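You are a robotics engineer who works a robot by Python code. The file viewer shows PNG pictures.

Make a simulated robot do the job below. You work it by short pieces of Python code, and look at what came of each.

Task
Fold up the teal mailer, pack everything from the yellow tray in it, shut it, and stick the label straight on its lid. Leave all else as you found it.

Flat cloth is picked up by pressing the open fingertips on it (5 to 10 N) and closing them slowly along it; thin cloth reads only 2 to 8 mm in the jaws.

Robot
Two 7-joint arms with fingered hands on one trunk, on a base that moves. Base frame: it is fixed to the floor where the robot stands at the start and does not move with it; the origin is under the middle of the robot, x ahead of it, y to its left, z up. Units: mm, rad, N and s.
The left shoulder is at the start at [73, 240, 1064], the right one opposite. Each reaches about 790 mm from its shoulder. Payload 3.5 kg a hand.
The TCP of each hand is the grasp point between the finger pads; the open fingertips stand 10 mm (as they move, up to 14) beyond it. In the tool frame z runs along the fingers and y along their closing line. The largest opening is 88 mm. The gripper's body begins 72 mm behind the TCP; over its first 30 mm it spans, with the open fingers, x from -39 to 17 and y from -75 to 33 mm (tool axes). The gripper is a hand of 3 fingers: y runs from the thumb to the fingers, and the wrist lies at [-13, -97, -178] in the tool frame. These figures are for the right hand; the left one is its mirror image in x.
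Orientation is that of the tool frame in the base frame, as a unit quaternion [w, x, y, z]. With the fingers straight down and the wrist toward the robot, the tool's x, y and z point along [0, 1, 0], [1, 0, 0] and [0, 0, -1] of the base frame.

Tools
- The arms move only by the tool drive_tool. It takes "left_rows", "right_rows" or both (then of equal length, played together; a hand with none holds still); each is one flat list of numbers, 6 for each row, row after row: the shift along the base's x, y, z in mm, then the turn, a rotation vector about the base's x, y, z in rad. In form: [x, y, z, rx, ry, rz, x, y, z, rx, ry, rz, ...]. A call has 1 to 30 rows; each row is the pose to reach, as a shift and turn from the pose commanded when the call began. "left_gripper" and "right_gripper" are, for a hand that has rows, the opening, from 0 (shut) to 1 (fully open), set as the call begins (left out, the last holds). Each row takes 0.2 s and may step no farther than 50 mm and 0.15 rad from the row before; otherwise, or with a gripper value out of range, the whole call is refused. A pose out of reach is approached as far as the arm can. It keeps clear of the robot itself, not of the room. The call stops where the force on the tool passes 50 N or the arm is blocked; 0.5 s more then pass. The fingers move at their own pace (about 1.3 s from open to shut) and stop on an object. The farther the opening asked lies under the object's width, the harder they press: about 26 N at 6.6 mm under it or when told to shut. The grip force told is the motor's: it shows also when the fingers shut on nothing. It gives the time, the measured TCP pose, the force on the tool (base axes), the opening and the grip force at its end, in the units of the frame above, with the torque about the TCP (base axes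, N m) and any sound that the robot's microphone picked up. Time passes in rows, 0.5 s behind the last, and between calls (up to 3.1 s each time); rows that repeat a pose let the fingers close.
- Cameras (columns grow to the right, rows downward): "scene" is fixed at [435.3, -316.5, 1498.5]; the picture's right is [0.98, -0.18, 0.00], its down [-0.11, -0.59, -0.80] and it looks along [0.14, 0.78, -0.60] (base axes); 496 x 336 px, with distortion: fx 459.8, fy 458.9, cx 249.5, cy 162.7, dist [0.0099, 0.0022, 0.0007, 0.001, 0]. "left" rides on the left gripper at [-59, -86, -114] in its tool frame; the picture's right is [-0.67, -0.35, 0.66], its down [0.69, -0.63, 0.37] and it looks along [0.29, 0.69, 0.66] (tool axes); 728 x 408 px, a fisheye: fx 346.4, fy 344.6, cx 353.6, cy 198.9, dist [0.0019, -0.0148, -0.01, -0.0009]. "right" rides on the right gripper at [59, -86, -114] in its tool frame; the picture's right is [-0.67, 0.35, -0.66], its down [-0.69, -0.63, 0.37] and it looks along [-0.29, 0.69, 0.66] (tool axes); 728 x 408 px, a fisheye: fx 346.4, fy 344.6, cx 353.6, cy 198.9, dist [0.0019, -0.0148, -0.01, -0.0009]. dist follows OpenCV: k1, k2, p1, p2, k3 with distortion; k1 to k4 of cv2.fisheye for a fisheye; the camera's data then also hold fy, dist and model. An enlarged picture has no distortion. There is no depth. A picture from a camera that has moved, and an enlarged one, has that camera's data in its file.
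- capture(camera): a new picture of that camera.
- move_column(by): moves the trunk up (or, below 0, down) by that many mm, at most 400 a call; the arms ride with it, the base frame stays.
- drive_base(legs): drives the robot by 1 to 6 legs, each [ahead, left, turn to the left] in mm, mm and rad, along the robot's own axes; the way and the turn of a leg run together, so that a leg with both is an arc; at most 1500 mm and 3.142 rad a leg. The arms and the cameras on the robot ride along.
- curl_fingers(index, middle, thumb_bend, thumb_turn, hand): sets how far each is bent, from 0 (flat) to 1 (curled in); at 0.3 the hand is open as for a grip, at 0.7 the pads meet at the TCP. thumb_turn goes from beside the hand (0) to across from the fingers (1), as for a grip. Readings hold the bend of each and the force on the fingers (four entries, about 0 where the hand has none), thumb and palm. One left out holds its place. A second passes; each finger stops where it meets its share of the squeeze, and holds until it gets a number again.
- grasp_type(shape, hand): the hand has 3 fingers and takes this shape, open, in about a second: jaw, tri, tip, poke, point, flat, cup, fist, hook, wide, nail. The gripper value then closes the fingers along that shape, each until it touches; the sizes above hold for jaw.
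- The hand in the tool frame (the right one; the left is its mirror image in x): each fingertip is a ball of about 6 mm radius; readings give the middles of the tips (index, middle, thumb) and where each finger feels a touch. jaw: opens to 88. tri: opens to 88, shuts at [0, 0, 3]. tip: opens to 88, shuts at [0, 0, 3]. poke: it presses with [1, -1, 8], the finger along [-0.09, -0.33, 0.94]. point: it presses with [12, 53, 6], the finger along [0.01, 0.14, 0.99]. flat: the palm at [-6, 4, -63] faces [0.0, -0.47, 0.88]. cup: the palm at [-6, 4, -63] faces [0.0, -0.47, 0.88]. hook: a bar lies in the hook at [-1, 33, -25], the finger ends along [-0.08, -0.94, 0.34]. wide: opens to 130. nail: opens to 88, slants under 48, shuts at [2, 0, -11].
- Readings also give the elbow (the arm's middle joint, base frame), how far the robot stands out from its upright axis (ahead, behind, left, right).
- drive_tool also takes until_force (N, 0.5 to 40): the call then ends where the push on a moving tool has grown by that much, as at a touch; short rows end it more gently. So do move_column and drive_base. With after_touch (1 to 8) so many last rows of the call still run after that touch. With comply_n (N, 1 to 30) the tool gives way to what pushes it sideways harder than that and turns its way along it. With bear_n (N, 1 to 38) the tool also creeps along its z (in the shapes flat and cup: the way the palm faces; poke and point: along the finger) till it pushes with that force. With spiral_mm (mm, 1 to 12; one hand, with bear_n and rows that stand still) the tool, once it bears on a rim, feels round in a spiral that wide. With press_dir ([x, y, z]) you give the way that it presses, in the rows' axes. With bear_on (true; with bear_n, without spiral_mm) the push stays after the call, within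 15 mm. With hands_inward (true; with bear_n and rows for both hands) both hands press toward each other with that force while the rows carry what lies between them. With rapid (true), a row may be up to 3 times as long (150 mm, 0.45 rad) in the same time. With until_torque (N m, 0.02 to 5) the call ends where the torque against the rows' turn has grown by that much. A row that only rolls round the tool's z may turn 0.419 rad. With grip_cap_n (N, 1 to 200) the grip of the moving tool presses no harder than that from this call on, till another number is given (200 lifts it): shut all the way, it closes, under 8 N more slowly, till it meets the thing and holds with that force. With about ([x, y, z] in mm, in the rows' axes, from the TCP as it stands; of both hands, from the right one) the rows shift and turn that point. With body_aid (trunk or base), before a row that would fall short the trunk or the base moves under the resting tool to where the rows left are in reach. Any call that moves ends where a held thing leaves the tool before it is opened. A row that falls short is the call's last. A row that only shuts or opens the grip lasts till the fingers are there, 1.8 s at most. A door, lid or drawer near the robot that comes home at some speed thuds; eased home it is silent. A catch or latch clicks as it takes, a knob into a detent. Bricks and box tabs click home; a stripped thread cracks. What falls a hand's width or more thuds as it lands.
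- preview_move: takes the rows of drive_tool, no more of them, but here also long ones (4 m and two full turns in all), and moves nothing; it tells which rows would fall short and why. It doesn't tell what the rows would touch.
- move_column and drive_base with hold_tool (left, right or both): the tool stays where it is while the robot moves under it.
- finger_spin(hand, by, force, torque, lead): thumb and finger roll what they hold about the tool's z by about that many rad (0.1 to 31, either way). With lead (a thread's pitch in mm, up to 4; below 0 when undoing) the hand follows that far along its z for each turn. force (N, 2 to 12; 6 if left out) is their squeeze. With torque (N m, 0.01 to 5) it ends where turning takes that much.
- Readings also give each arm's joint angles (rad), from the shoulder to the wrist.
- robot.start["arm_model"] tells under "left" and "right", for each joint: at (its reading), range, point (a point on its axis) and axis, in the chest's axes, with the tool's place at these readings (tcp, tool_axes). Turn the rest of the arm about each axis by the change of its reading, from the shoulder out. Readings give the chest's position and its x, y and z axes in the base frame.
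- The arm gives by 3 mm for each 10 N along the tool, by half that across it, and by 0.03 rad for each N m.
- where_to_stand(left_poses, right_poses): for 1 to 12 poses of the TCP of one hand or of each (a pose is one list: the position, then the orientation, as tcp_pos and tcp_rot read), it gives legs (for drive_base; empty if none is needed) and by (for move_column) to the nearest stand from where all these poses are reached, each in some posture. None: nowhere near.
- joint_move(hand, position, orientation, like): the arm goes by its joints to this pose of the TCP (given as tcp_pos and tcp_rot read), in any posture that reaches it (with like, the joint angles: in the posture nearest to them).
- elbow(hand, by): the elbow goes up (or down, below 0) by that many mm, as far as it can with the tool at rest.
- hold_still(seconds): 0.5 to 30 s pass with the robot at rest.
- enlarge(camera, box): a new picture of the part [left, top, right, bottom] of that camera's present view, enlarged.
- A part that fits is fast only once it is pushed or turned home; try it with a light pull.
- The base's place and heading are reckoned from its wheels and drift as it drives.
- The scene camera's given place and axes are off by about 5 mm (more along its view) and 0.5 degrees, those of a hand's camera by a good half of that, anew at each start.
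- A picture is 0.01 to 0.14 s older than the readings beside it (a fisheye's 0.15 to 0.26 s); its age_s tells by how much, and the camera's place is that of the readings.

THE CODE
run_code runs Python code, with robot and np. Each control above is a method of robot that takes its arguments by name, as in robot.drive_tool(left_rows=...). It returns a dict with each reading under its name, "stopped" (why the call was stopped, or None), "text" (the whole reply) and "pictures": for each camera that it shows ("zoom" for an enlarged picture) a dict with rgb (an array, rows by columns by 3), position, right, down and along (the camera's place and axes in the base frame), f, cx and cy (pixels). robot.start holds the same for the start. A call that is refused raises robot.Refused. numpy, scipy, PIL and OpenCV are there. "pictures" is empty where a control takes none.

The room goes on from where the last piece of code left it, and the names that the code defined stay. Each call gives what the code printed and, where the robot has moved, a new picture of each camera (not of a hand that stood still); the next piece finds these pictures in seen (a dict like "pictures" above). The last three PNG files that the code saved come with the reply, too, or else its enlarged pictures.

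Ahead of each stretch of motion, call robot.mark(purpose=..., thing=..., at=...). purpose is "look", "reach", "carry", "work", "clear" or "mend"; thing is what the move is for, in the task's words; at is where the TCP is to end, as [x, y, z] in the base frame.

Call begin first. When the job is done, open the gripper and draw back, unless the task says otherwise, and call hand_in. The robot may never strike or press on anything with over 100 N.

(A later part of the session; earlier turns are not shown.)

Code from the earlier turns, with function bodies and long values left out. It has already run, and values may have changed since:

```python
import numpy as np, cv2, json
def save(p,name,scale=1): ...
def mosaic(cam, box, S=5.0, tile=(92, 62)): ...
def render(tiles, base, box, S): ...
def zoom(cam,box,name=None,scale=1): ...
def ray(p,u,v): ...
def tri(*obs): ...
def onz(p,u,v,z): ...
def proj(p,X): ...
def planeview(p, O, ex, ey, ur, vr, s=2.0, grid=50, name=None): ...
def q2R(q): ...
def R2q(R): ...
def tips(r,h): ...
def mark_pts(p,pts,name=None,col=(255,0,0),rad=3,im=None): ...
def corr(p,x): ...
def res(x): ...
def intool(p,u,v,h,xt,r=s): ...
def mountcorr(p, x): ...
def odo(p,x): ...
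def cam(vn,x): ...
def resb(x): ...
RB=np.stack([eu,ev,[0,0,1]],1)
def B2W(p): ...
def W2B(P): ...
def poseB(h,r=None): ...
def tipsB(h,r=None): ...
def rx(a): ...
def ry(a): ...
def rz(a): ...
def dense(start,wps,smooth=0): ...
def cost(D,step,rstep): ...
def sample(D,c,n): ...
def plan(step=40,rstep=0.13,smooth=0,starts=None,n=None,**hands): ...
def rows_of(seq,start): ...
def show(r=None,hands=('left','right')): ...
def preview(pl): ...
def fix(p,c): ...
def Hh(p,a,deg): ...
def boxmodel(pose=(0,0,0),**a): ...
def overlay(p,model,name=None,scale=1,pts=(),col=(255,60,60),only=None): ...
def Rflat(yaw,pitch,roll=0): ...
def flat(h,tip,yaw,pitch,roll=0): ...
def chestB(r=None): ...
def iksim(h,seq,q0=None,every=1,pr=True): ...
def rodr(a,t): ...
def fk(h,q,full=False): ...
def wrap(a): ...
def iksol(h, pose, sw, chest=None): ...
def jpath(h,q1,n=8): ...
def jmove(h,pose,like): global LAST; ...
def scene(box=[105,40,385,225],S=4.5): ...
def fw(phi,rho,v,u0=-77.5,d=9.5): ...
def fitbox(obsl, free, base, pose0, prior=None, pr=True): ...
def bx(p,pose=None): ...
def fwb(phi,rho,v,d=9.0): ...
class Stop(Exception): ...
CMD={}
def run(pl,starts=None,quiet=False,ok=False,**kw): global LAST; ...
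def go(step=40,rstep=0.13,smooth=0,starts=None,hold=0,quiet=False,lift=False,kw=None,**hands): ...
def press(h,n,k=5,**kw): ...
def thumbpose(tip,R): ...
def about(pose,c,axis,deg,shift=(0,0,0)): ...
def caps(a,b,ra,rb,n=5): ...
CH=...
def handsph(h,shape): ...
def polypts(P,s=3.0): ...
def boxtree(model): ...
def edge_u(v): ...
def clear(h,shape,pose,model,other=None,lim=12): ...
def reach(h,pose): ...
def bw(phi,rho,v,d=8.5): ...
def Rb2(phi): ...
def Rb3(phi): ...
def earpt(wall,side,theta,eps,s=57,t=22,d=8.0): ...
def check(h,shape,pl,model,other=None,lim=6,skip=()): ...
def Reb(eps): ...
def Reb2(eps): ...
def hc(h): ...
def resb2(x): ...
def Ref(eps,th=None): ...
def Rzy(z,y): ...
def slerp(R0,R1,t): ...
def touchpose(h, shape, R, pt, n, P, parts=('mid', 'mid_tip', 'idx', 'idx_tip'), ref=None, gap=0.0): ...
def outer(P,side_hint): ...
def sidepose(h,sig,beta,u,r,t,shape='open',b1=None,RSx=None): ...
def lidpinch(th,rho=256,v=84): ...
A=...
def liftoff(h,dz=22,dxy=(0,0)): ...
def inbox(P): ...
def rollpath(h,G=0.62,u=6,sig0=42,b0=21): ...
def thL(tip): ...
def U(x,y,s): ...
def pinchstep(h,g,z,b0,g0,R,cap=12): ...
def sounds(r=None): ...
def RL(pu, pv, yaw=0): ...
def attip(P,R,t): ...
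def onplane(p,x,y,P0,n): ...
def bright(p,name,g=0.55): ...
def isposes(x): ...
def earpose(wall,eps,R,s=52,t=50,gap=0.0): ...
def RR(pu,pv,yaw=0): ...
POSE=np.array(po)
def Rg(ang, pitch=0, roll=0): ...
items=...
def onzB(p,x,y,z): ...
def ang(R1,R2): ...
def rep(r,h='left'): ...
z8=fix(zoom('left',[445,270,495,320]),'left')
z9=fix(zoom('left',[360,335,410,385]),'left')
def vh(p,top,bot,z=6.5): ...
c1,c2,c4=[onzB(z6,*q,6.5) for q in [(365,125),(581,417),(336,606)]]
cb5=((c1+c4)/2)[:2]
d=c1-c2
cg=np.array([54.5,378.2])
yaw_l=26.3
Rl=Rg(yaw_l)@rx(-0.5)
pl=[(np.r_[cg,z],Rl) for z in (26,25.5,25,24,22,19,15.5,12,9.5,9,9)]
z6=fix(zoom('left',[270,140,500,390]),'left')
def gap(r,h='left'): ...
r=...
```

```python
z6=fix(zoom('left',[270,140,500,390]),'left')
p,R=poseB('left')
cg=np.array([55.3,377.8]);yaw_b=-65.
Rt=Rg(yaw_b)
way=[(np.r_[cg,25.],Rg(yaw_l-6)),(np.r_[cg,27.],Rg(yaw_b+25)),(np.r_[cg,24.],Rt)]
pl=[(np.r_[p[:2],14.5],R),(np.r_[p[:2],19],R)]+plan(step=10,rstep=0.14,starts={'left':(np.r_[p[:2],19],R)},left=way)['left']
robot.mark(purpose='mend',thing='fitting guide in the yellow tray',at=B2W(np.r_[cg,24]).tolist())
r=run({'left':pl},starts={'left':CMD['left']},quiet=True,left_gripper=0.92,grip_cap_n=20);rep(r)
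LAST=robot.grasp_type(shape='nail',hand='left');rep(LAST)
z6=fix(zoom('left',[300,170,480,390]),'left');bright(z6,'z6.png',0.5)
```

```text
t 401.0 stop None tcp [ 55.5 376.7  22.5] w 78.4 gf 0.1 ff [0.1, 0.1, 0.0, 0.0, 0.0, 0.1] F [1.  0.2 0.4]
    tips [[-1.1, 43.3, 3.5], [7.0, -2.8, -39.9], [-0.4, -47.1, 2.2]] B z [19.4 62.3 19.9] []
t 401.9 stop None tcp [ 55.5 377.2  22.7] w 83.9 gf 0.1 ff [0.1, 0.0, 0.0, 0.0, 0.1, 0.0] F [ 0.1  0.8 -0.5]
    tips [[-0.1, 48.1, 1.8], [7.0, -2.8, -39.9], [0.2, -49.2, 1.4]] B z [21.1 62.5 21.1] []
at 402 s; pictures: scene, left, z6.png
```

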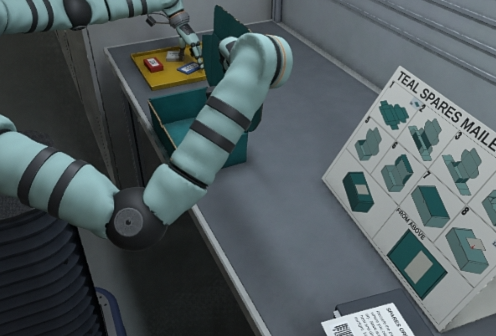

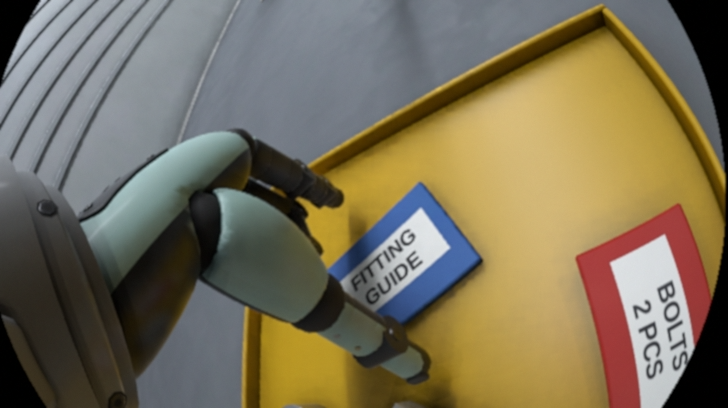

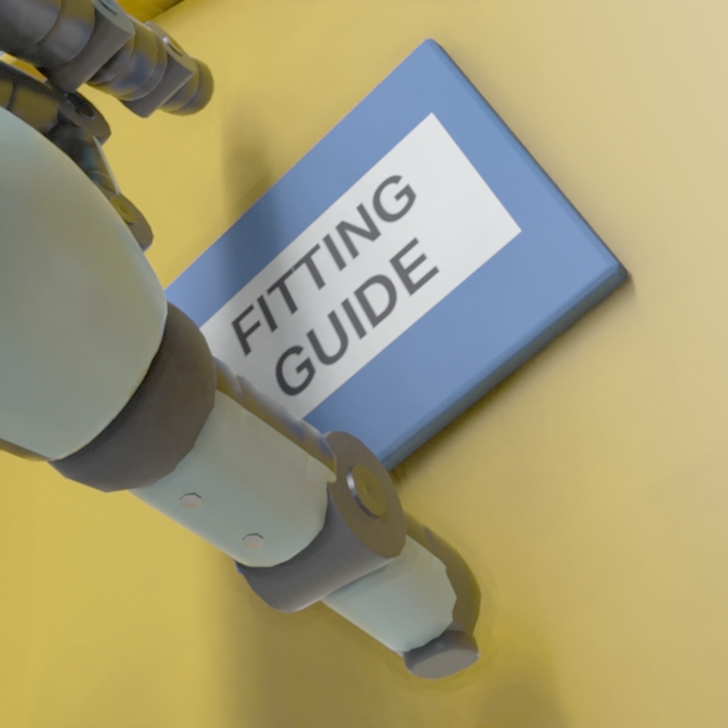

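```python
c1,c2,e1,e2=[onzB(z6,*q,6.5) for q in [(429,39),(621,267),(383,459),(165,292)]]
d=(e1-c2)/np.linalg.norm(e1-c2)+(e2-c1)/np.linalg.norm(e2-c1);d/=np.linalg.norm(d)
cg=((c1+c2)/2+36.6*d)[:2];yaw_b=np.degrees(np.arctan2(d[1],d[0]))-90;print(c1,c2,cg,yaw_b)
Rt=Rg(yaw_b)
robot.mark(purpose='reach',thing='fitting guide in the yellow tray',at=B2W(np.r_[cg,9]).tolist())
pl=[(np.r_[cg,z],Rt) for z in (22,21,19.5,17.5,15,12.5,11,11)]
r=run({'left':pl},quiet=True,left_gripper=0.68,grip_cap_n=20);rep(r)
z6=fix(zoom('left',[300,170,450,370]),'left');bright(z6,'z6.png',0.5)
```

```text
[ 30.488  339.8351   6.5   ] [  7.8576 386.2962   6.5   ] [ 52.2464 378.7403] -64.64211798951402
t 404.2 stop None tcp [ 53.2 379.3  11. ] w 59.7 gf 0.1 ff [0.0, 0.0, 0.0, 0.0, 0.0, 0.0] F [ 0.1 -0.2  0.6]
    tips [[0.0, 35.5, -3.9], [7.0, -2.8, -39.9], [-0.7, -35.3, -4.0]] B z [14.8 50.9 15.1] []
at 404 s; pictures: scene, left, z6.png
```

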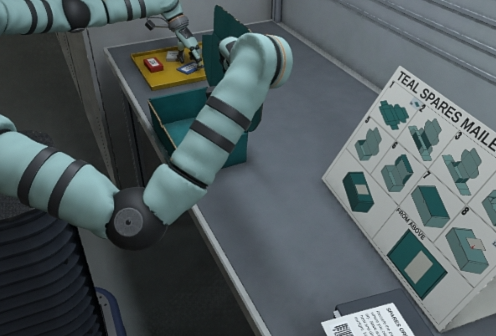

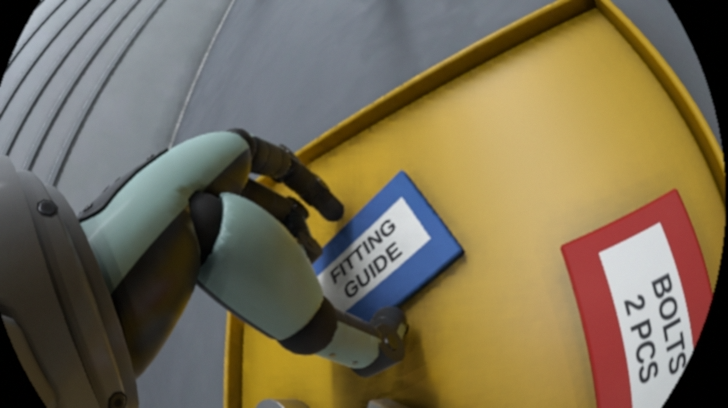

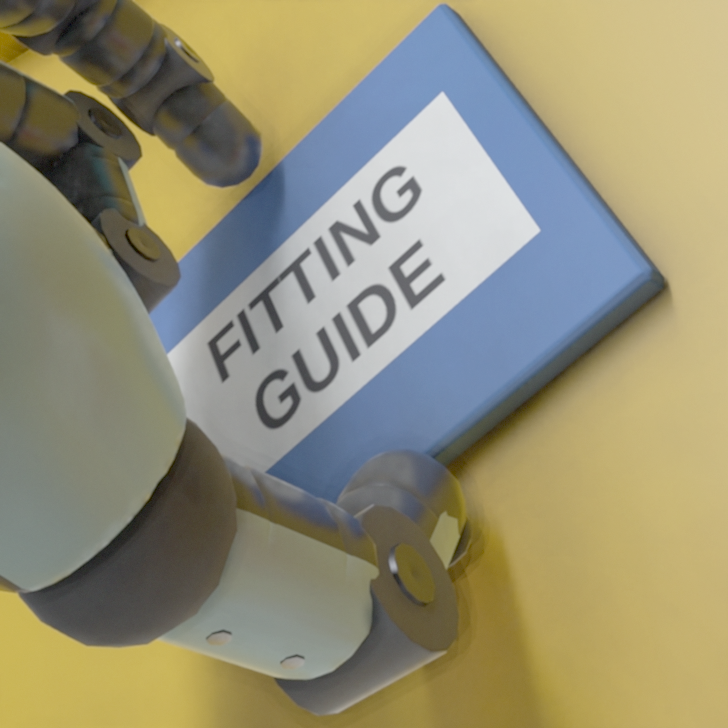

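```python
pl=[(np.r_[cg,z],Rt) for z in (8.5,6.5,4.5,2.5,2.5)]
r=run({'left':pl},starts={'left':CMD['left']},quiet=True);rep(r)
```

```text
t 407.4 stop None tcp [ 52.8 378.5   6.2] w 59.9 gf 0.1 ff [2.7, 0.0, 0.1, 0.0, 3.3, 0.0] F [ 0.1 -0.2  6.1]
    tips [[0.5, 36.2, -4.5], [7.0, -2.8, -39.9], [-0.4, -36.0, -4.1]] B z [10.6 46.1 10.4] ['left_touch: [[-2.9, 37.0, 3.3], -, [2.9, -36.4, 3.3]]']
at 407 s; pictures: scene, left
```

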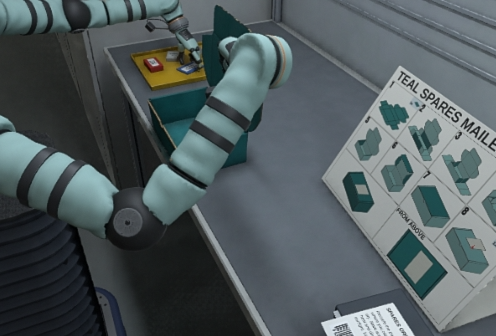

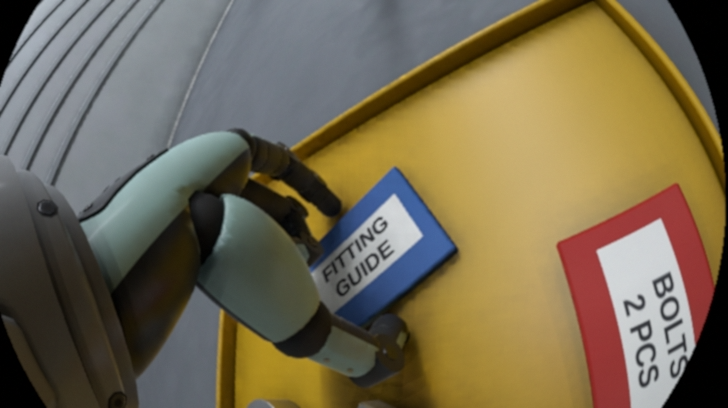

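```python
robot.mark(purpose='work',thing='fitting guide in the yellow tray',at=B2W(np.r_[cg,3]).tolist())
pl=[(np.r_[cg,z],Rt) for z in (-1,-2.5,-2.5,-2.5,-2.5,-2.5)]
r=run({'left':pl},starts={'left':CMD['left']},quiet=True,left_gripper=0.0,grip_cap_n=7.5);rep(r);print(gap(r))
z6=fix(zoom('left',[300,170,450,370]),'left');bright(z6,'z6.png',0.5)
```

```text
t 408.8 stop None tcp [ 50.7 379.3   0.4] w 48.2 gf 5.1 ff [3.5, 0.0, 0.0, 0.0, 5.4, 0.0] F [-0.3  0.4  3.8]
    tips [[0.2, 29.7, -10.8], [7.6, -3.0, -42.9], [-0.2, -29.8, -11.3]] B z [11.1 43.3 11.8] ['left_touch: [[-0.2, 26.6, -9.5], -, [0.8, -26.6, -7.2]]']
59.5
at 409 s; pictures: scene, left, z6.png
```

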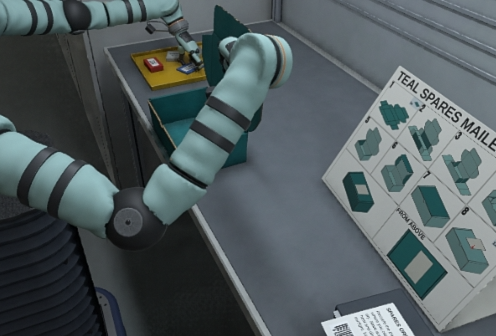

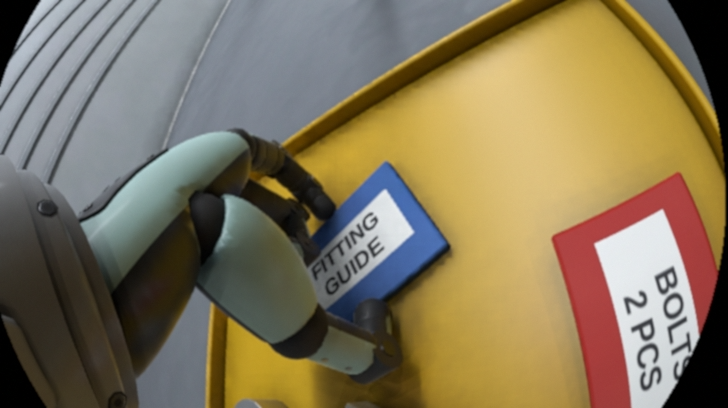

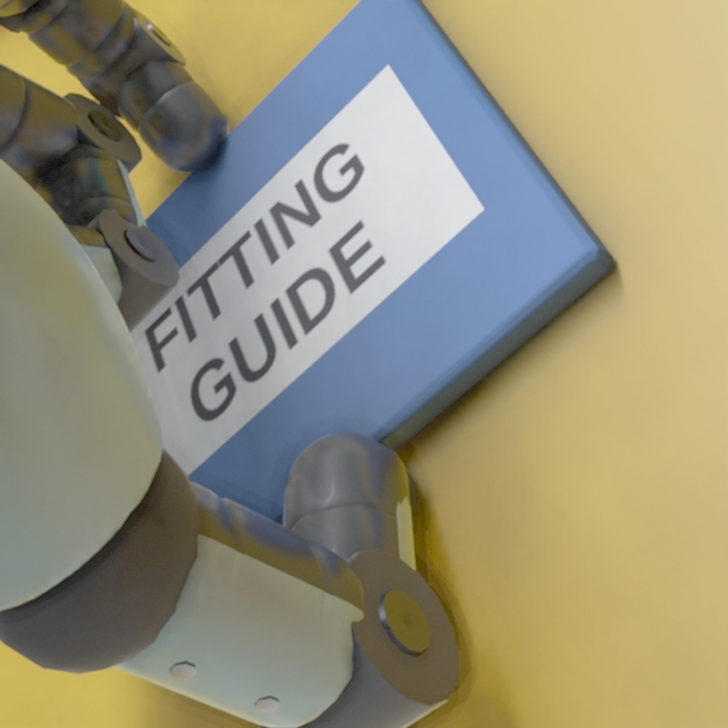

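```python
pl=[(np.r_[cg,z],Rt) for z in (-5,-7.5,-7.5,-7.5,-7.5)]
r=run({'left':pl},starts={'left':CMD['left']},quiet=True);rep(r);print(gap(r))
z6=fix(zoom('left',[300,170,450,370]),'left');bright(z6,'z6.png',0.5)
z7=fix(zoom('left',[345,275,415,345]),'left');bright(z7,'z7.png',0.45)
```

```text
t 412.0 stop None tcp [ 50.6 379.2   0. ] w 48.0 gf 5.2 ff [5.1, 0.0, 0.1, 0.0, 13.4, 0.0] F [-0.6  1.9 12.4]
    tips [[0.2, 29.7, -10.8], [7.2, -2.5, -44.9], [-0.2, -29.8, -11.3]] B z [10.7 44.9 11.4] ['left_touch: [[0.0, 26.4, -8.3], -, [1.9, -25.8, -5.1]]']
59.5
at 413 s; pictures: scene, z6.png, z7.png
```

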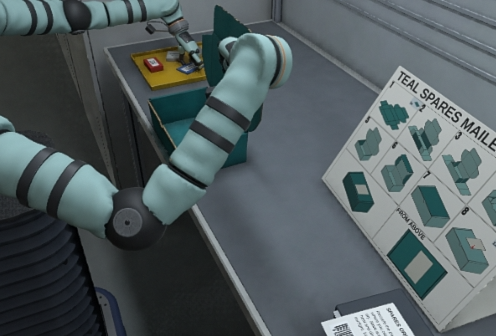

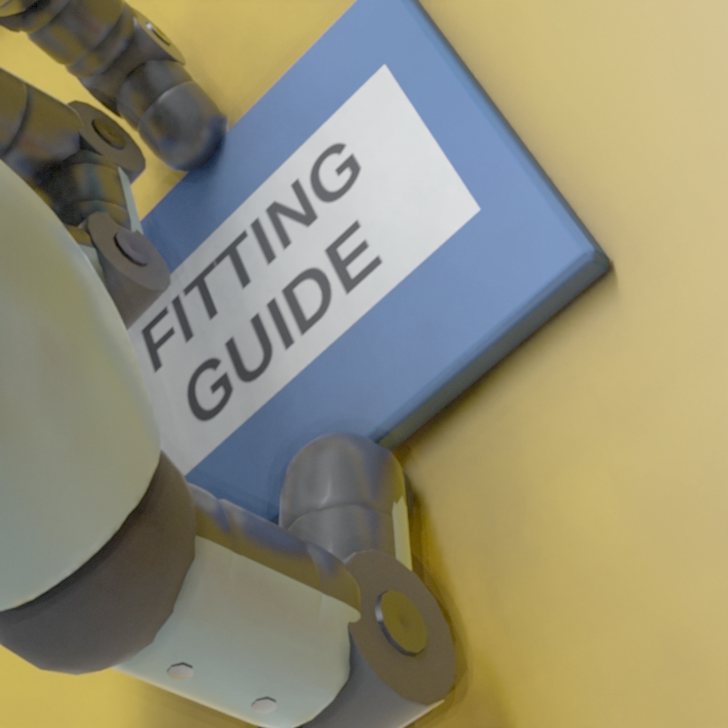

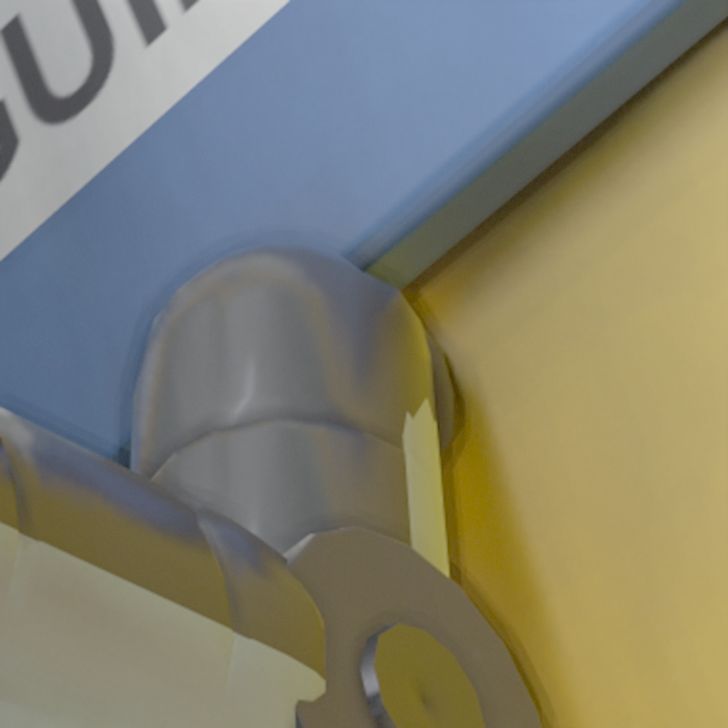

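```python
Rt3=Rt@rx(1.0)
pl=[(np.r_[cg,-8.5],Rt3)]*2
r=run({'left':pl},starts={'left':CMD['left']},quiet=True);rep(r);print(gap(r))
r=run({'left':[(np.r_[cg,-9.5],Rt3)]*4},starts={'left':CMD['left']},quiet=True,grip_cap_n=18,left_gripper=0.0);rep(r);print(gap(r))
z6=fix(zoom('left',[300,170,450,370]),'left');bright(z6,'z6.png',0.5)
z7=fix(zoom('left',[345,275,415,345]),'left');bright(z7,'z7.png',0.45)
```

```text
t 415.2 stop None tcp [ 52.9 379.4  -2.1] w 48.0 gf 4.7 ff [7.5, 0.0, 0.1, 0.1, 13.2, 0.1] F [ 0.5  2.  14.2]
    tips [[-0.1, 28.9, -12.2], [7.3, -2.8, -45.8], [-0.2, -29.8, -11.3]] B z [ 9.6 43.8  9.8] ['left_touch: [[-1.2, 26.3, -7.8], -, [0.6, -26.0, -6.8]]']
58.7
t 416.1 stop None tcp [ 52.8 379.4  -2.2] w 48.1 gf 4.7 ff [8.1, 0.0, 0.0, 0.0, 15.2, 0.1] F [ 0.2  2.8 16.8]
    tips [[-0.1, 28.9, -12.2], [7.5, -2.7, -44.2], [-0.2, -29.8, -11.3]] B z [ 9.5 42.1  9.7] ['left_touch: [[-0.8, 26.5, -8.2], -, [2.0, -26.2, -6.3]]']
58.7
at 417 s; pictures: scene, z6.png, z7.png
```

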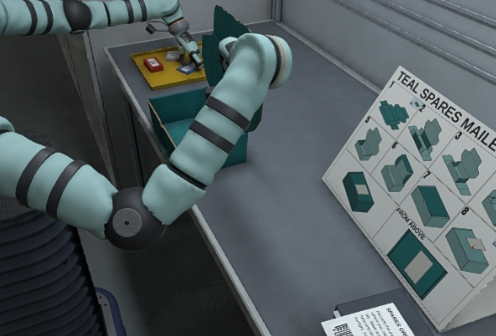

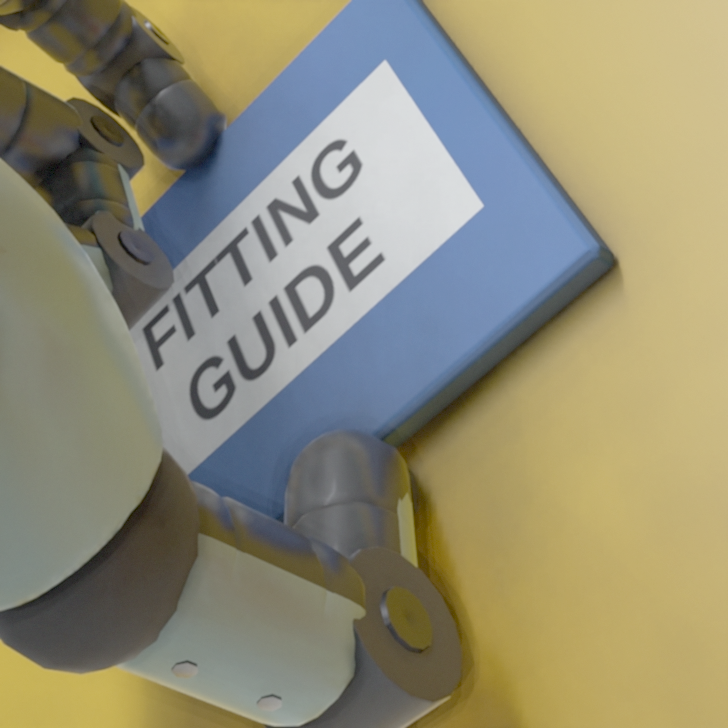

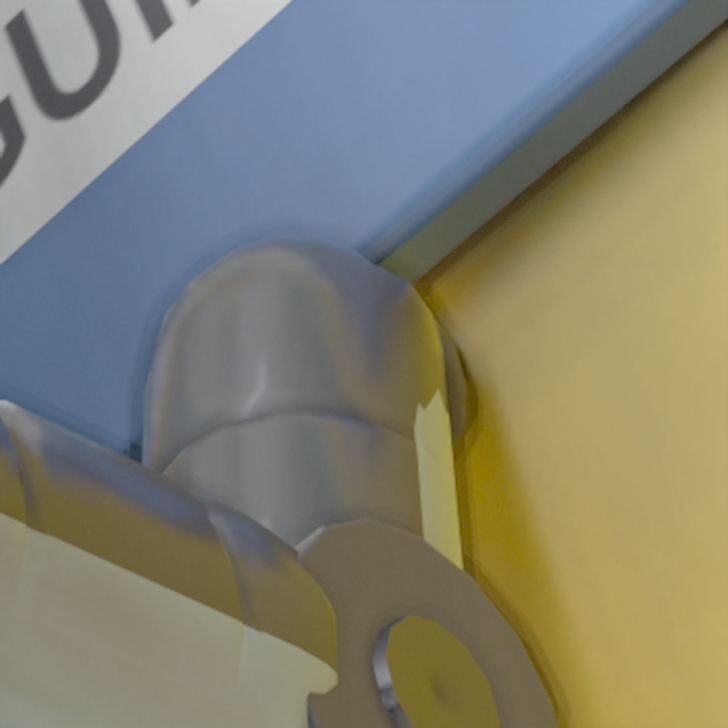

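```python
robot.mark(purpose='carry',thing='fitting guide',at=B2W(np.r_[cg,8]).tolist())
Rt4=Rt@rx(0.7)
for zs in ((-6.5,-4),(-2.3,),(-0.8,),(1,),(3.5,)):
    r=run({'left':[(np.r_[cg,z],Rt4) for z in zs]},starts={'left':CMD['left']},quiet=True,ok=True);rep(r);print('   gap',gap(r))
    if r['stopped'] or gap(r)<56.5: break
z7=fix(zoom('left',[300,170,470,370]),'left');bright(z7,'z7.png',0.45)
```

```text
t 417.6 stop None tcp [ 52.6 379.   -2. ] w 48.1 gf 4.9 ff [5.7, 0.0, 0.0, 0.0, 7.4, 0.0] F [-0.2  2.   6.9]
    tips [[-0.2, 29.4, -11.2], [7.5, -2.7, -44.2], [-1.8, -29.6, -10.9]] B z [ 8.6 42.3  9.5] ['left_touch: [[-1.0, 26.3, -9.4], -, [0.0, -25.7, -6.8]]']
   gap 59.0
t 418.1 stop None tcp [ 52.2 377.2  -0.4] w 48.0 gf 4.8 ff [3.9, 0.0, 0.0, 0.0, 4.0, 0.1] F [ 0.5 -0.6  2.2]
    tips [[-0.2, 29.4, -11.2], [7.5, -2.7, -44.2], [-1.8, -29.6, -10.9]] B z [10.3 43.9 11. ] ['left_touch: [[0.2, 25.2, -8.9], -, [-0.9, -26.0, -8.6]]']
   gap 59.0
t 418.6 stop None tcp [ 52.  377.6  -0.4] w 44.9 gf 4.7 ff [4.9, 0.1, 0.1, 0.0, 5.7, 0.0] F [-0.5  1.   3.3]
    tips [[-0.2, 30.0, -11.2], [7.5, -2.7, -44.2], [-0.4, -28.6, -10.2]] B z [10.2 43.9 10.3] ['left_touch: [[-0.2, 26.8, -9.0], -, [-0.6, -25.9, -6.0]]']
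   gap 58.6
t 419.1 stop None tcp [ 51.7 379.3   0.7] w 44.9 gf 5.7 ff [4.7, 0.0, 0.0, 0.0, 4.3, 0.0] F [-0.6 -0.4  1.1]
    tips [[-0.2, 30.0, -11.2], [7.5, -2.7, -44.2], [-1.0, -28.3, -10.8]] B z [11.3 45.  12. ] ['left_touch: [[3.2, 26.9, -6.1], -, [1.1, -25.2, -4.4]]']
   gap 58.3
t 419.8 stop None tcp [ 52.1 380.2   4.6] w 45.9 gf 12.4 ff [9.7, 0.0, 0.0, 0.0, 9.2, 0.0] F [ 0.9 -0.1 -0.2]
    tips [[-0.3, 29.7, -10.1], [6.8, -3.3, -45.2], [-1.0, -28.3, -10.8]] B z [14.2 49.9 15.9] ['left_touch: [[4.5, 26.8, -4.7], -, [1.8, -25.7, -3.9]]']
   gap 58.0
at 420 s; pictures: scene, left, z7.png
```

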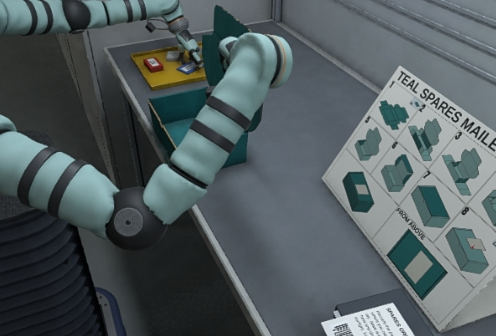

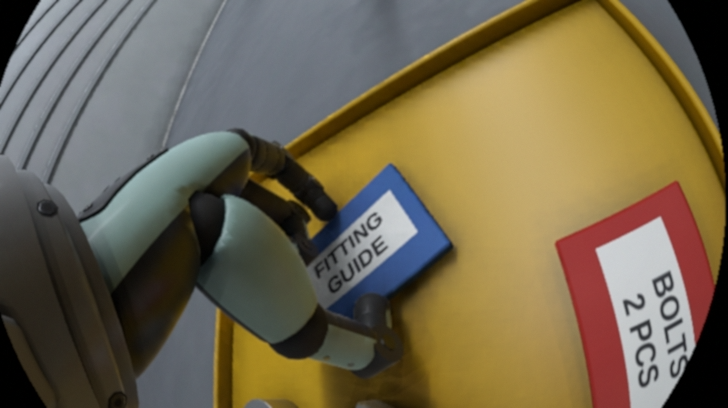

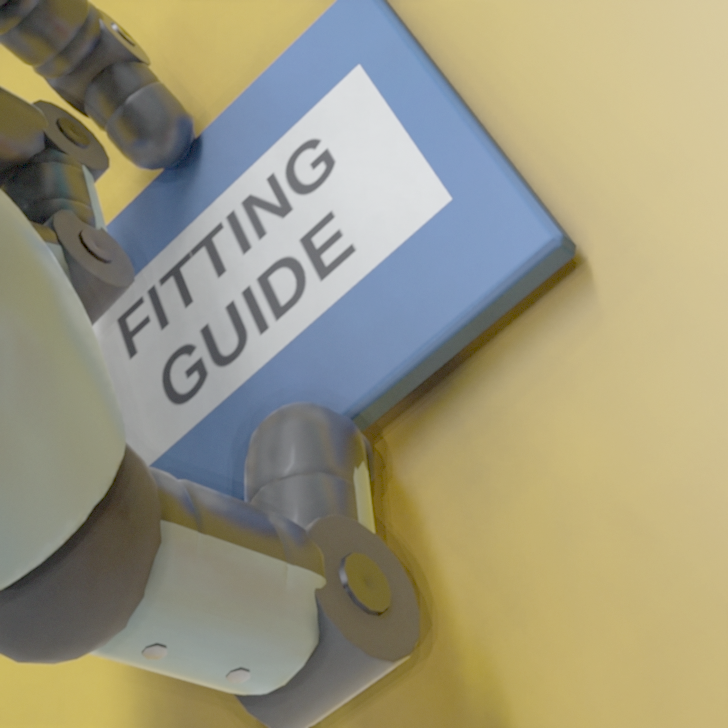

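```python
robot.mark(purpose='carry',thing='fitting guide',at=B2W(np.r_[cg,40]).tolist())
r=run({'left':[(np.r_[cg,z],Rt4) for z in (7,13,21,30,36,40)]},starts={'left':CMD['left']},quiet=True,ok=True,grip_cap_n=11);rep(r);print('   gap',gap(r))
z7=fix(zoom('left',[300,170,470,370]),'left');bright(z7,'z7.png',0.45)
```

```text
t 421.6 stop None tcp [ 53.  380.1  39.9] w 46.0 gf 10.7 ff [12.3, 0.0, 0.1, 0.1, 12.0, 0.0] F [ 0.3  0.2 -0.9]
    tips [[0.0, 31.6, -9.8], [6.9, -1.4, -49.2], [-1.1, -28.0, -10.5]] B z [49.1 89.1 50.9] ['left_touch: [[3.8, 28.9, -4.0], -, [2.2, -24.6, -3.8]]']
   gap 59.6
at 422 s; pictures: scene, left, z7.png
```

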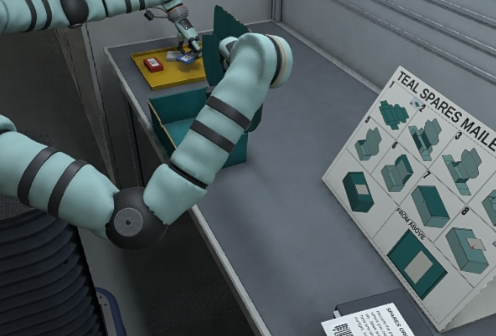

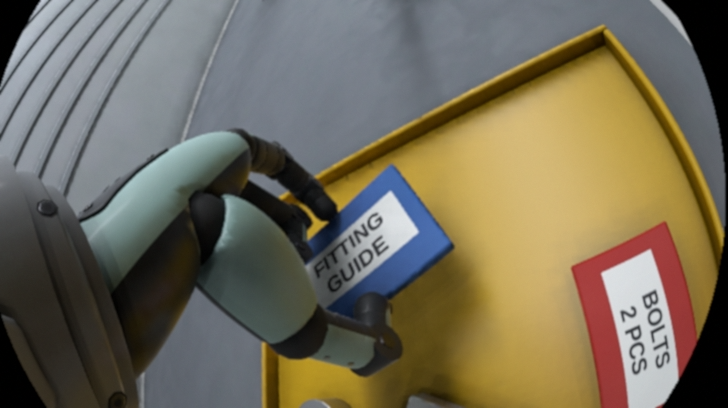

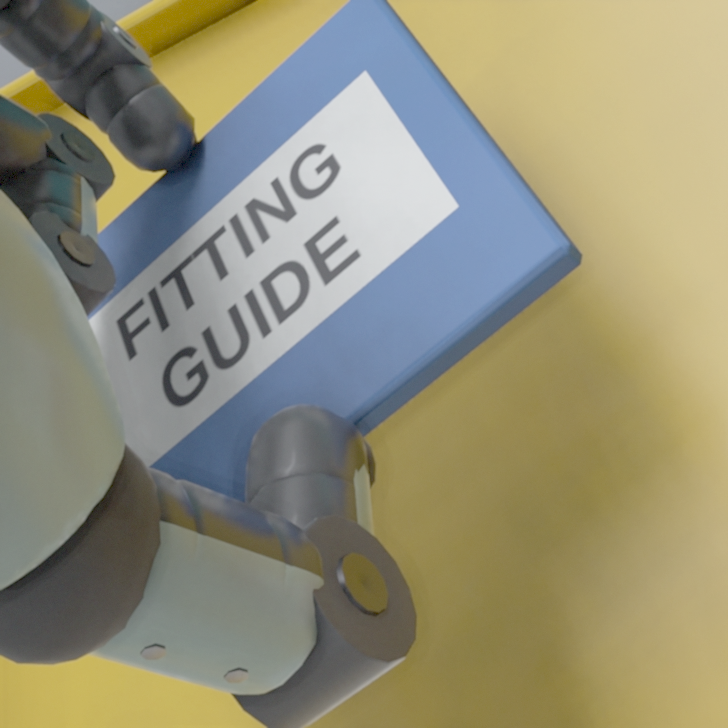

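```python
CH['nail']={'idx':[[0,30,-11],[0,47,-15],[4,48,-38],[9,25,-67]],'th':[[0,-30,-11],[0,-47,-16],[0,-42,-42],[2,-27,-76]],'mid':[[-7,-3,-45],[-9,10,-35],[-11,32,-38],[-14,26,-68]]}
Rb=Rg(-90+POSE[2])@rx(0.5)
tb=bx((14,-42,0))
way=[(np.array([25,340,85.]),Rg(-72)),(np.array([-42,235,112.]),Rg(-84)),(np.array([-50,110,112.]),Rb),(tb+[0,25,100],Rb),(tb+[0,2,60],Rb),(tb+[0,0,14],Rb)]
st={'left':CMD['left']}
pl=plan(step=32,smooth=2,starts=st,left=way)['left']
M=boxmodel(POSE,**A)
check('left','nail',pl,M,other=('shut',poseB('right')),lim=8)
print(len(pl),[p_[0].round(0).tolist() for p_ in pl]);preview({'left':pl})
```

```text
18 [[40.0, 361.0, 61.0], [27.0, 343.0, 82.0], [11.0, 318.0, 91.0], [-5.0, 293.0, 97.0], [-21.0, 268.0, 104.0], [-37.0, 243.0, 110.0], [-43.0, 214.0, 112.0], [-45.0, 183.0, 112.0], [-47.0, 153.0, 112.0], [-49.0, 122.0, 112.0], [-50.0, 92.0, 110.0], [-49.0, 62.0, 108.0], [-49.0, 31.0, 105.0], [-48.0, 1.0, 103.0], [-48.0, -29.0, 99.0], [-48.0, -45.0, 73.0], [-48.0, -53.0, 45.0], [-48.0, -55.0, 14.0]]
18 rows: every row is in reach
left fingertips at the last pose, as now bent (base frame): [[506.0, 546.0, 886.0], [505.0, 579.0, 926.0], [491.0, 602.0, 887.0]]
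at 424 s; pictures: scene
```

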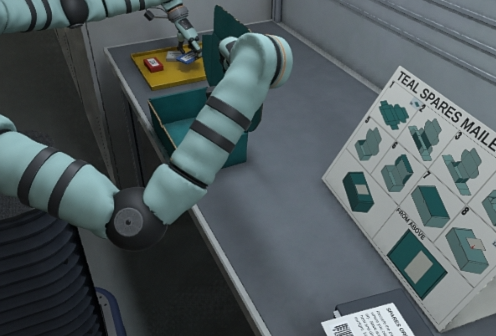

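```python
robot.mark(purpose='carry',thing='fitting guide',at=B2W(tb).tolist())
pl2=[(CMD['left'][0]+[-4,-6,8],CMD['left'][1])]+pl[:-1]+[(tb+[0,0,24],Rb),(tb+[0,0,10],Rb)]
r=run({'left':pl2},starts=st,quiet=True,ok=True);rep(r);print(gap(r))
if not r['stopped'] and gap(r)>55:
    r=run({'left':[(tb+[0,0,z],Rb) for z in (6,3,0.5,-2,-4.5,-7)]},starts={'left':CMD['left']},quiet=True,until_force=1.5);rep(r);print(gap(r))
```

```text
t 428.8 stop None tcp [-48.5 -56.4  10.2] w 46.2 gf 11.2 ff [9.6, 0.1, 0.0, 0.1, 9.5, 0.0] F [-0.8  0.3 -0.1]
    tips [[-1.2, 28.9, -9.5], [6.9, -1.4, -49.2], [-0.1, -27.7, -10.2]] B z [19.3 59.5 20.8] ['left_touch: [[3.5, 27.0, -3.9], -, [3.1, -25.0, -3.5]]']
56.599999999999994
t 430.4 stopped stopped in row 5 (left hand): the force on the tool changed by as much as was asked; the commanded pose now lies on the row's line, as far along as the tool got []
left tcp [-48.3 -54.1  -0.6] y [ 0.02 -1.   -0.01] z [ 0.01  0.01 -1.  ] F [ 0.2 -0.5  0.7] w 43.4 ff [11.7, 0.0, 0.1, 0.1, 11.2, 0.0]
   tips [[-49.0, -83.1, 8.5], [-41.7, -53.2, 48.7], [-49.8, -25.1, 10.1]] q [1.187, 0.354, -0.888, 1.265, 1.759, -1.372, -0.248] elbow [-225.  263.  162.]
  >> ['left_touch: [[3.1, 26.3, -5.7], -, [1.5, -26.2, -3.9]]', "left joints allow a turn about the tool's z of: [0.873, -2.443]", "stopped in row 5 (left hand): the force on the tool changed by as much as was asked; the commanded pose now lies on the row's line, as far along as the tool got"]
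t 430.4 stop stopped in row 5 (left hand): the force on the tool changed by as much as was asked; the commanded pose now lies on the row's line, as far along as the tool got tcp [-48.3 -54.1  -0.6] w 43.4 gf 11.1 ff [11.7, 0.0, 0.1, 0.1, 11.2, 0.0] F [ 0.2 -0.5  0.7]
    tips [[-1.2, 28.9, -9.5], [6.9, -1.4, -49.2], [-0.8, -29.1, -10.3]] B z [ 8.5 48.7 10.1] ['left_touch: [[3.1, 26.3, -5.7], -, [1.5, -26.2, -3.9]]']
58.0
at 430 s; pictures: scene, left
```

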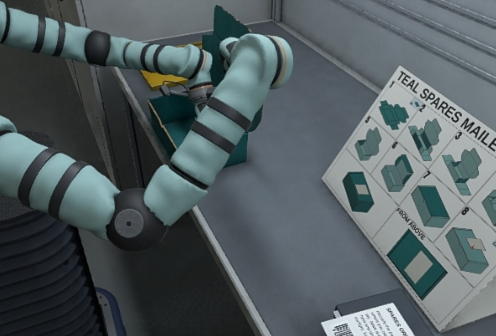

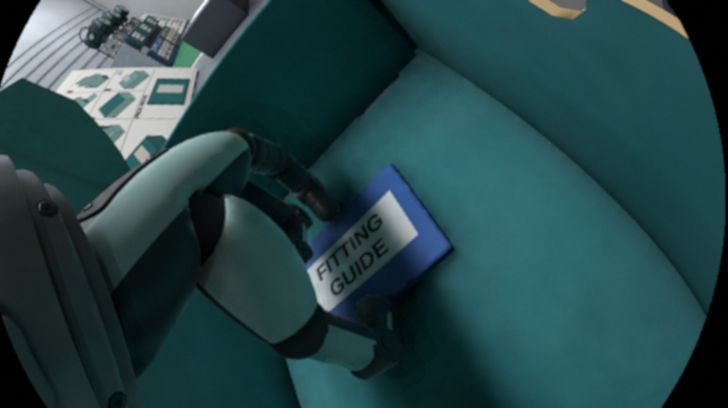

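```python
p,R=poseB('left')
cw=items['white'].mean(0);Rw_=Rg(-21.7)
robot.mark(purpose='clear',thing='fitting guide',at=B2W(p+[0,0,20]).tolist())
r=run({'left':[(p+[0,0,z],R) for z in (3,7,11,20)]},quiet=True,ok=True,left_gripper=0.74,grip_cap_n=20);rep(r)
way=[(tb+[0,8,70],Rb),(tb+[0,45,108],Rb),(np.array([-48,150,114.]),Rg(-70)),(np.array([-38,260,110.]),Rg(-52)),(np.array([cw[0]-5,cw[1]-25,70.]),Rg(-25)),(np.r_[cw[:2],48.],Rw_)]
st={'left':CMD['left']}
pl=plan(step=45,smooth=2,starts=st,left=way)['left']
check('left',0.8,pl,M,other=('shut',poseB('right')),lim=8)
robot.mark(purpose='reach',thing='gaskets box in the yellow tray',at=B2W(pl[-1][0]).tolist())
r=run({'left':pl},starts=st,quiet=True);rep(r)
LAST=robot.grasp_type(shape='jaw',hand='left')
z6=fix(zoom('left',[250,130,510,400]),'left');bright(z6,'z6.png',0.6)
pr_=hc('right');bright(pr_,'r1.png',0.6)
```

```text
t 431.7 stop None tcp [-48.5 -55.4  20.2] w 64.4 gf 0.2 ff [0.0, 0.0, 0.0, 0.0, 0.0, 0.0] F [-0.7 -0.1  0.9]
    tips [[0.5, 38.6, 0.5], [7.2, -3.8, -41.7], [-0.7, -39.9, -2.1]] B z [19.2 62.  22.8] []
t 435.6 stop None tcp [ 30.2 475.4  47.1] w 65.2 gf 0.0 ff [0.0, 0.1, 0.0, 0.0, 0.1, 0.0] F [ 0.6 -0.  -0.2]
    tips [[0.5, 38.6, 0.5], [7.0, -2.4, -40.0], [-0.6, -40.0, -0.9]] B z [46.6 87.1 48. ] []
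at 437 s; pictures: scene, left, z6.png, r1.png
```

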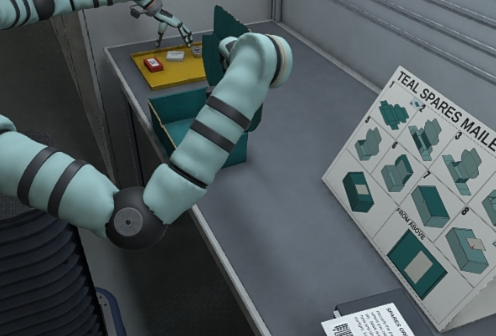

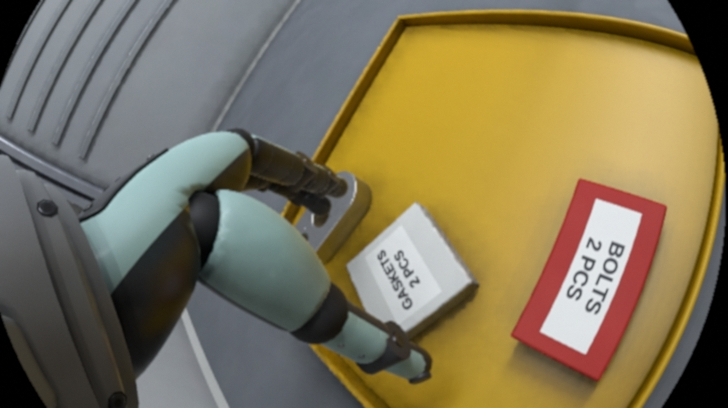

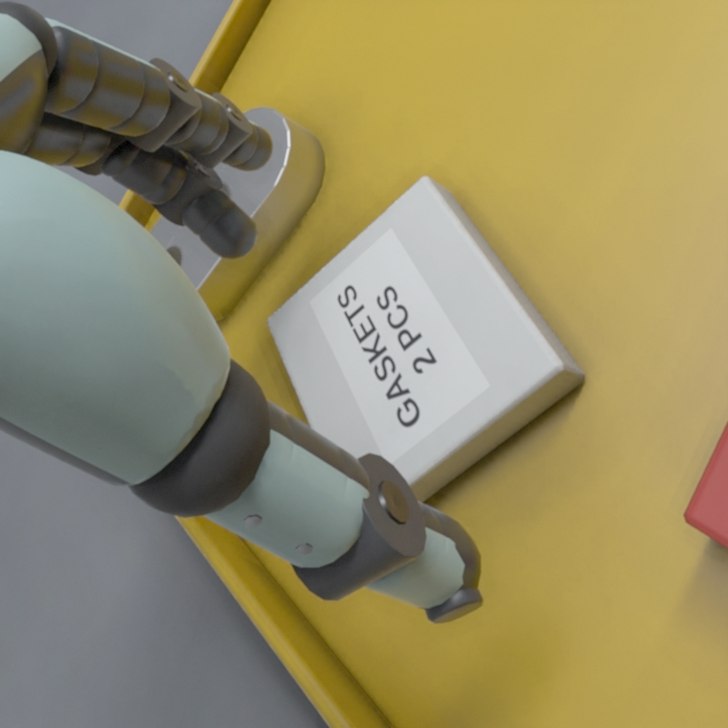

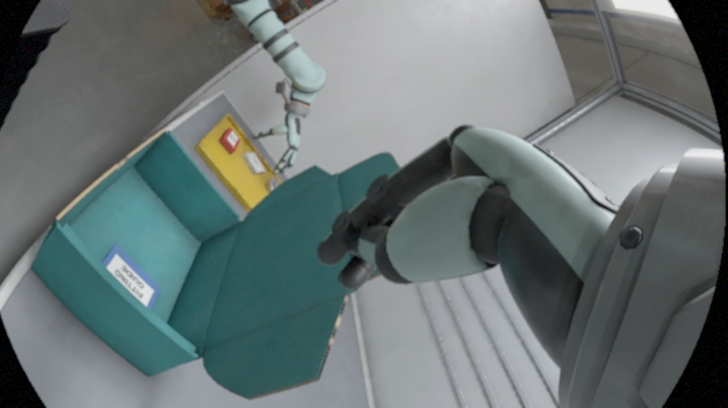

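```python
for zt in (14.3,12.5):
    c1,c2,c3=[onzB(z6,*q,zt) for q in [(428,177),(566,364),(267,319)]]
    d=c1-c2;print(zt,c1.round(1),c2.round(1),c3.round(1),((c2+c3)/2).round(1),np.degrees(np.arctan2(d[1],d[0])),np.linalg.norm(d),np.linalg.norm(c1-c3))
print(vh(z6,(566,364),(583,378),14.3) , )
T=onzB(z6,566,364,14.3);print([(h,proj(z6,B2W(T-[0,0,h])).round(0)) for h in (8,10,12,14)])
print([onzB(z6,*q,19.3).round(1) for q in [(275,110),(290,140),(275,195),(220,260)]])
z7=fix(zoom('left',[440,255,500,315]),'left');bright(z7,'z7.png',0.5)
```

```text
14.3 [ 45.5 438.6  14.3] [ -4.9 458.8  14.3] [ 67.9 489.5  14.3] [ 31.5 474.2  14.3] -21.82199449788681 54.32246312530389 55.642879149087946
12.5 [ 47.  438.5  12.5] [ -4.  458.9  12.5] [ 69.6 490.   12.5] [ 32.8 474.4  12.5] -21.814902819351758 55.02953752304299 56.251044434748
(array([ -4.9, 458.8,  14.3]), np.float64(7.95))
[(8, array([583., 372.])), (10, array([587., 374.])), (12, array([591., 377.])), (14, array([595., 379.]))]
[array([101.9, 440.8,  19.3]), array([ 89.6, 446.4,  19.3]), array([ 83.6, 461.2,  19.3]), array([ 89.8, 484.4,  19.3])]
at 439 s; pictures: z7.png
```

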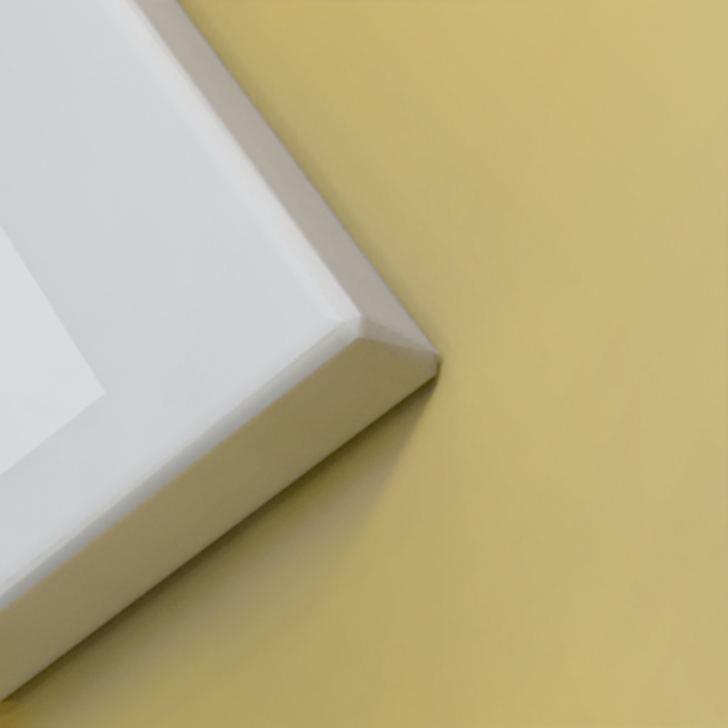

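```python
cw=np.array([31.6,474.4]);Rw_=Rg(-21.8)@rx(-0.5)
robot.mark(purpose='reach',thing='gaskets box in the yellow tray',at=B2W(np.r_[cw,12]).tolist())
r=run({'left':[(np.r_[cw,z],Rw_) for z in (44,36,26,18,14,11.5,11.5)]},quiet=True,left_gripper=0.8,grip_cap_n=20);rep(r)
F=np.array(r['left_wrist_force'])@RB
if F[2]<9 and gap(r)>72:
    robot.mark(purpose='work',thing='gaskets box',at=B2W(np.r_[cw,12]).tolist())
    r=run({'left':[(np.r_[cw,12.],Rw_)]*4},starts={'left':CMD['left']},quiet=True,left_gripper=0.0,grip_cap_n=12);rep(r);print(gap(r))
```

```text
t 441.1 stop None tcp [ 33.2 472.3  12.1] w 69.6 gf 0.1 ff [0.0, 0.3, 0.0, 0.0, 0.0, 0.1] F [-0.9 -0.1  0.8]
    tips [[-5.0, 40.9, 4.3], [9.1, 41.3, 3.2], [-0.3, -42.3, 1.8]] B z [8.2 9.3 9.9] ['left_touch: [-, [11.1, 55.2, -5.7], -]']
t 442.9 stop None tcp [ 33.1 472.4  12.2] w 50.4 gf 11.2 ff [6.9, 4.6, 0.1, 0.1, 11.6, 0.0] F [0.  0.1 0.2]
    tips [[-5.6, 32.5, 2.8], [8.2, 31.7, 3.0], [-0.3, -31.2, 3.0]] B z [9.7 9.5 8.9] ['left_touch: [[-5.4, 29.1, 2.9], [8.6, 28.5, 2.8], [-0.7, -27.1, 3.3]]']
63.7
at 443 s; pictures: scene, left
```

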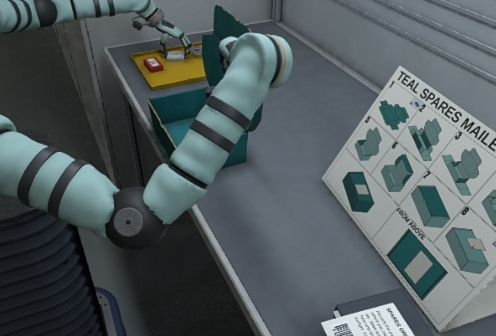

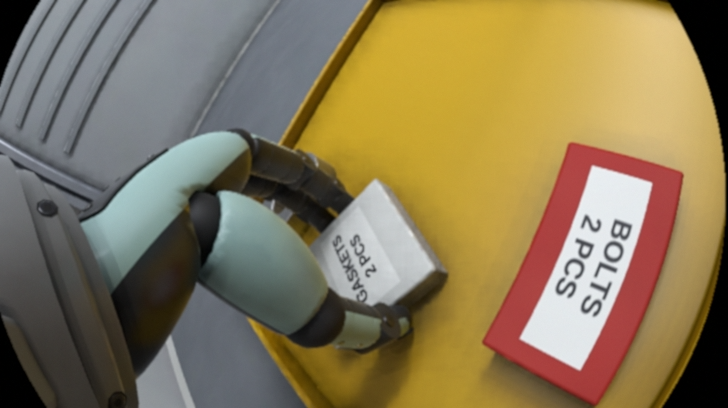

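```python
Rw2=Rg(POSE[2])@rx(-0.5)
tw=bx((5,-42,0))
way=[(np.r_[cw,30.],Rw_),(np.array([15,430,75.]),Rg(-18)),(np.array([-62,250,112.]),Rg(-6)),(np.array([-66,110,116.]),Rw2),(tw+[-3,25,106],Rw2),(tw+[0,2,65],Rw2),(tw+[0,0,24],Rw2)]
st={'left':CMD['left']}
pl=plan(step=42,smooth=2,starts=st,left=way)['left']
pl=[(np.r_[cw,19.],Rw_)]+pl
check('left',0.62,pl[3:],M,other=('shut',poseB('right')),lim=8)
print(len(pl),[p_[0].round(0).tolist() for p_ in pl]);preview({'left':pl})
```

```text
17 [[32.0, 474.0, 19.0], [26.0, 459.0, 46.0], [15.0, 431.0, 74.0], [-0.0, 395.0, 82.0], [-16.0, 358.0, 90.0], [-31.0, 321.0, 97.0], [-47.0, 285.0, 105.0], [-62.0, 248.0, 112.0], [-63.0, 207.0, 113.0], [-64.0, 166.0, 114.0], [-66.0, 126.0, 116.0], [-65.0, 85.0, 114.0], [-63.0, 45.0, 111.0], [-61.0, 4.0, 108.0], [-60.0, -33.0, 100.0], [-57.0, -53.0, 65.0], [-57.0, -55.0, 24.0]]
17 rows: every row is in reach
left fingertips at the last pose, as now bent (base frame): [[522.0, 578.0, 885.0], [518.0, 591.0, 885.0], [460.0, 566.0, 885.0]]
at 445 s; pictures: scene
```

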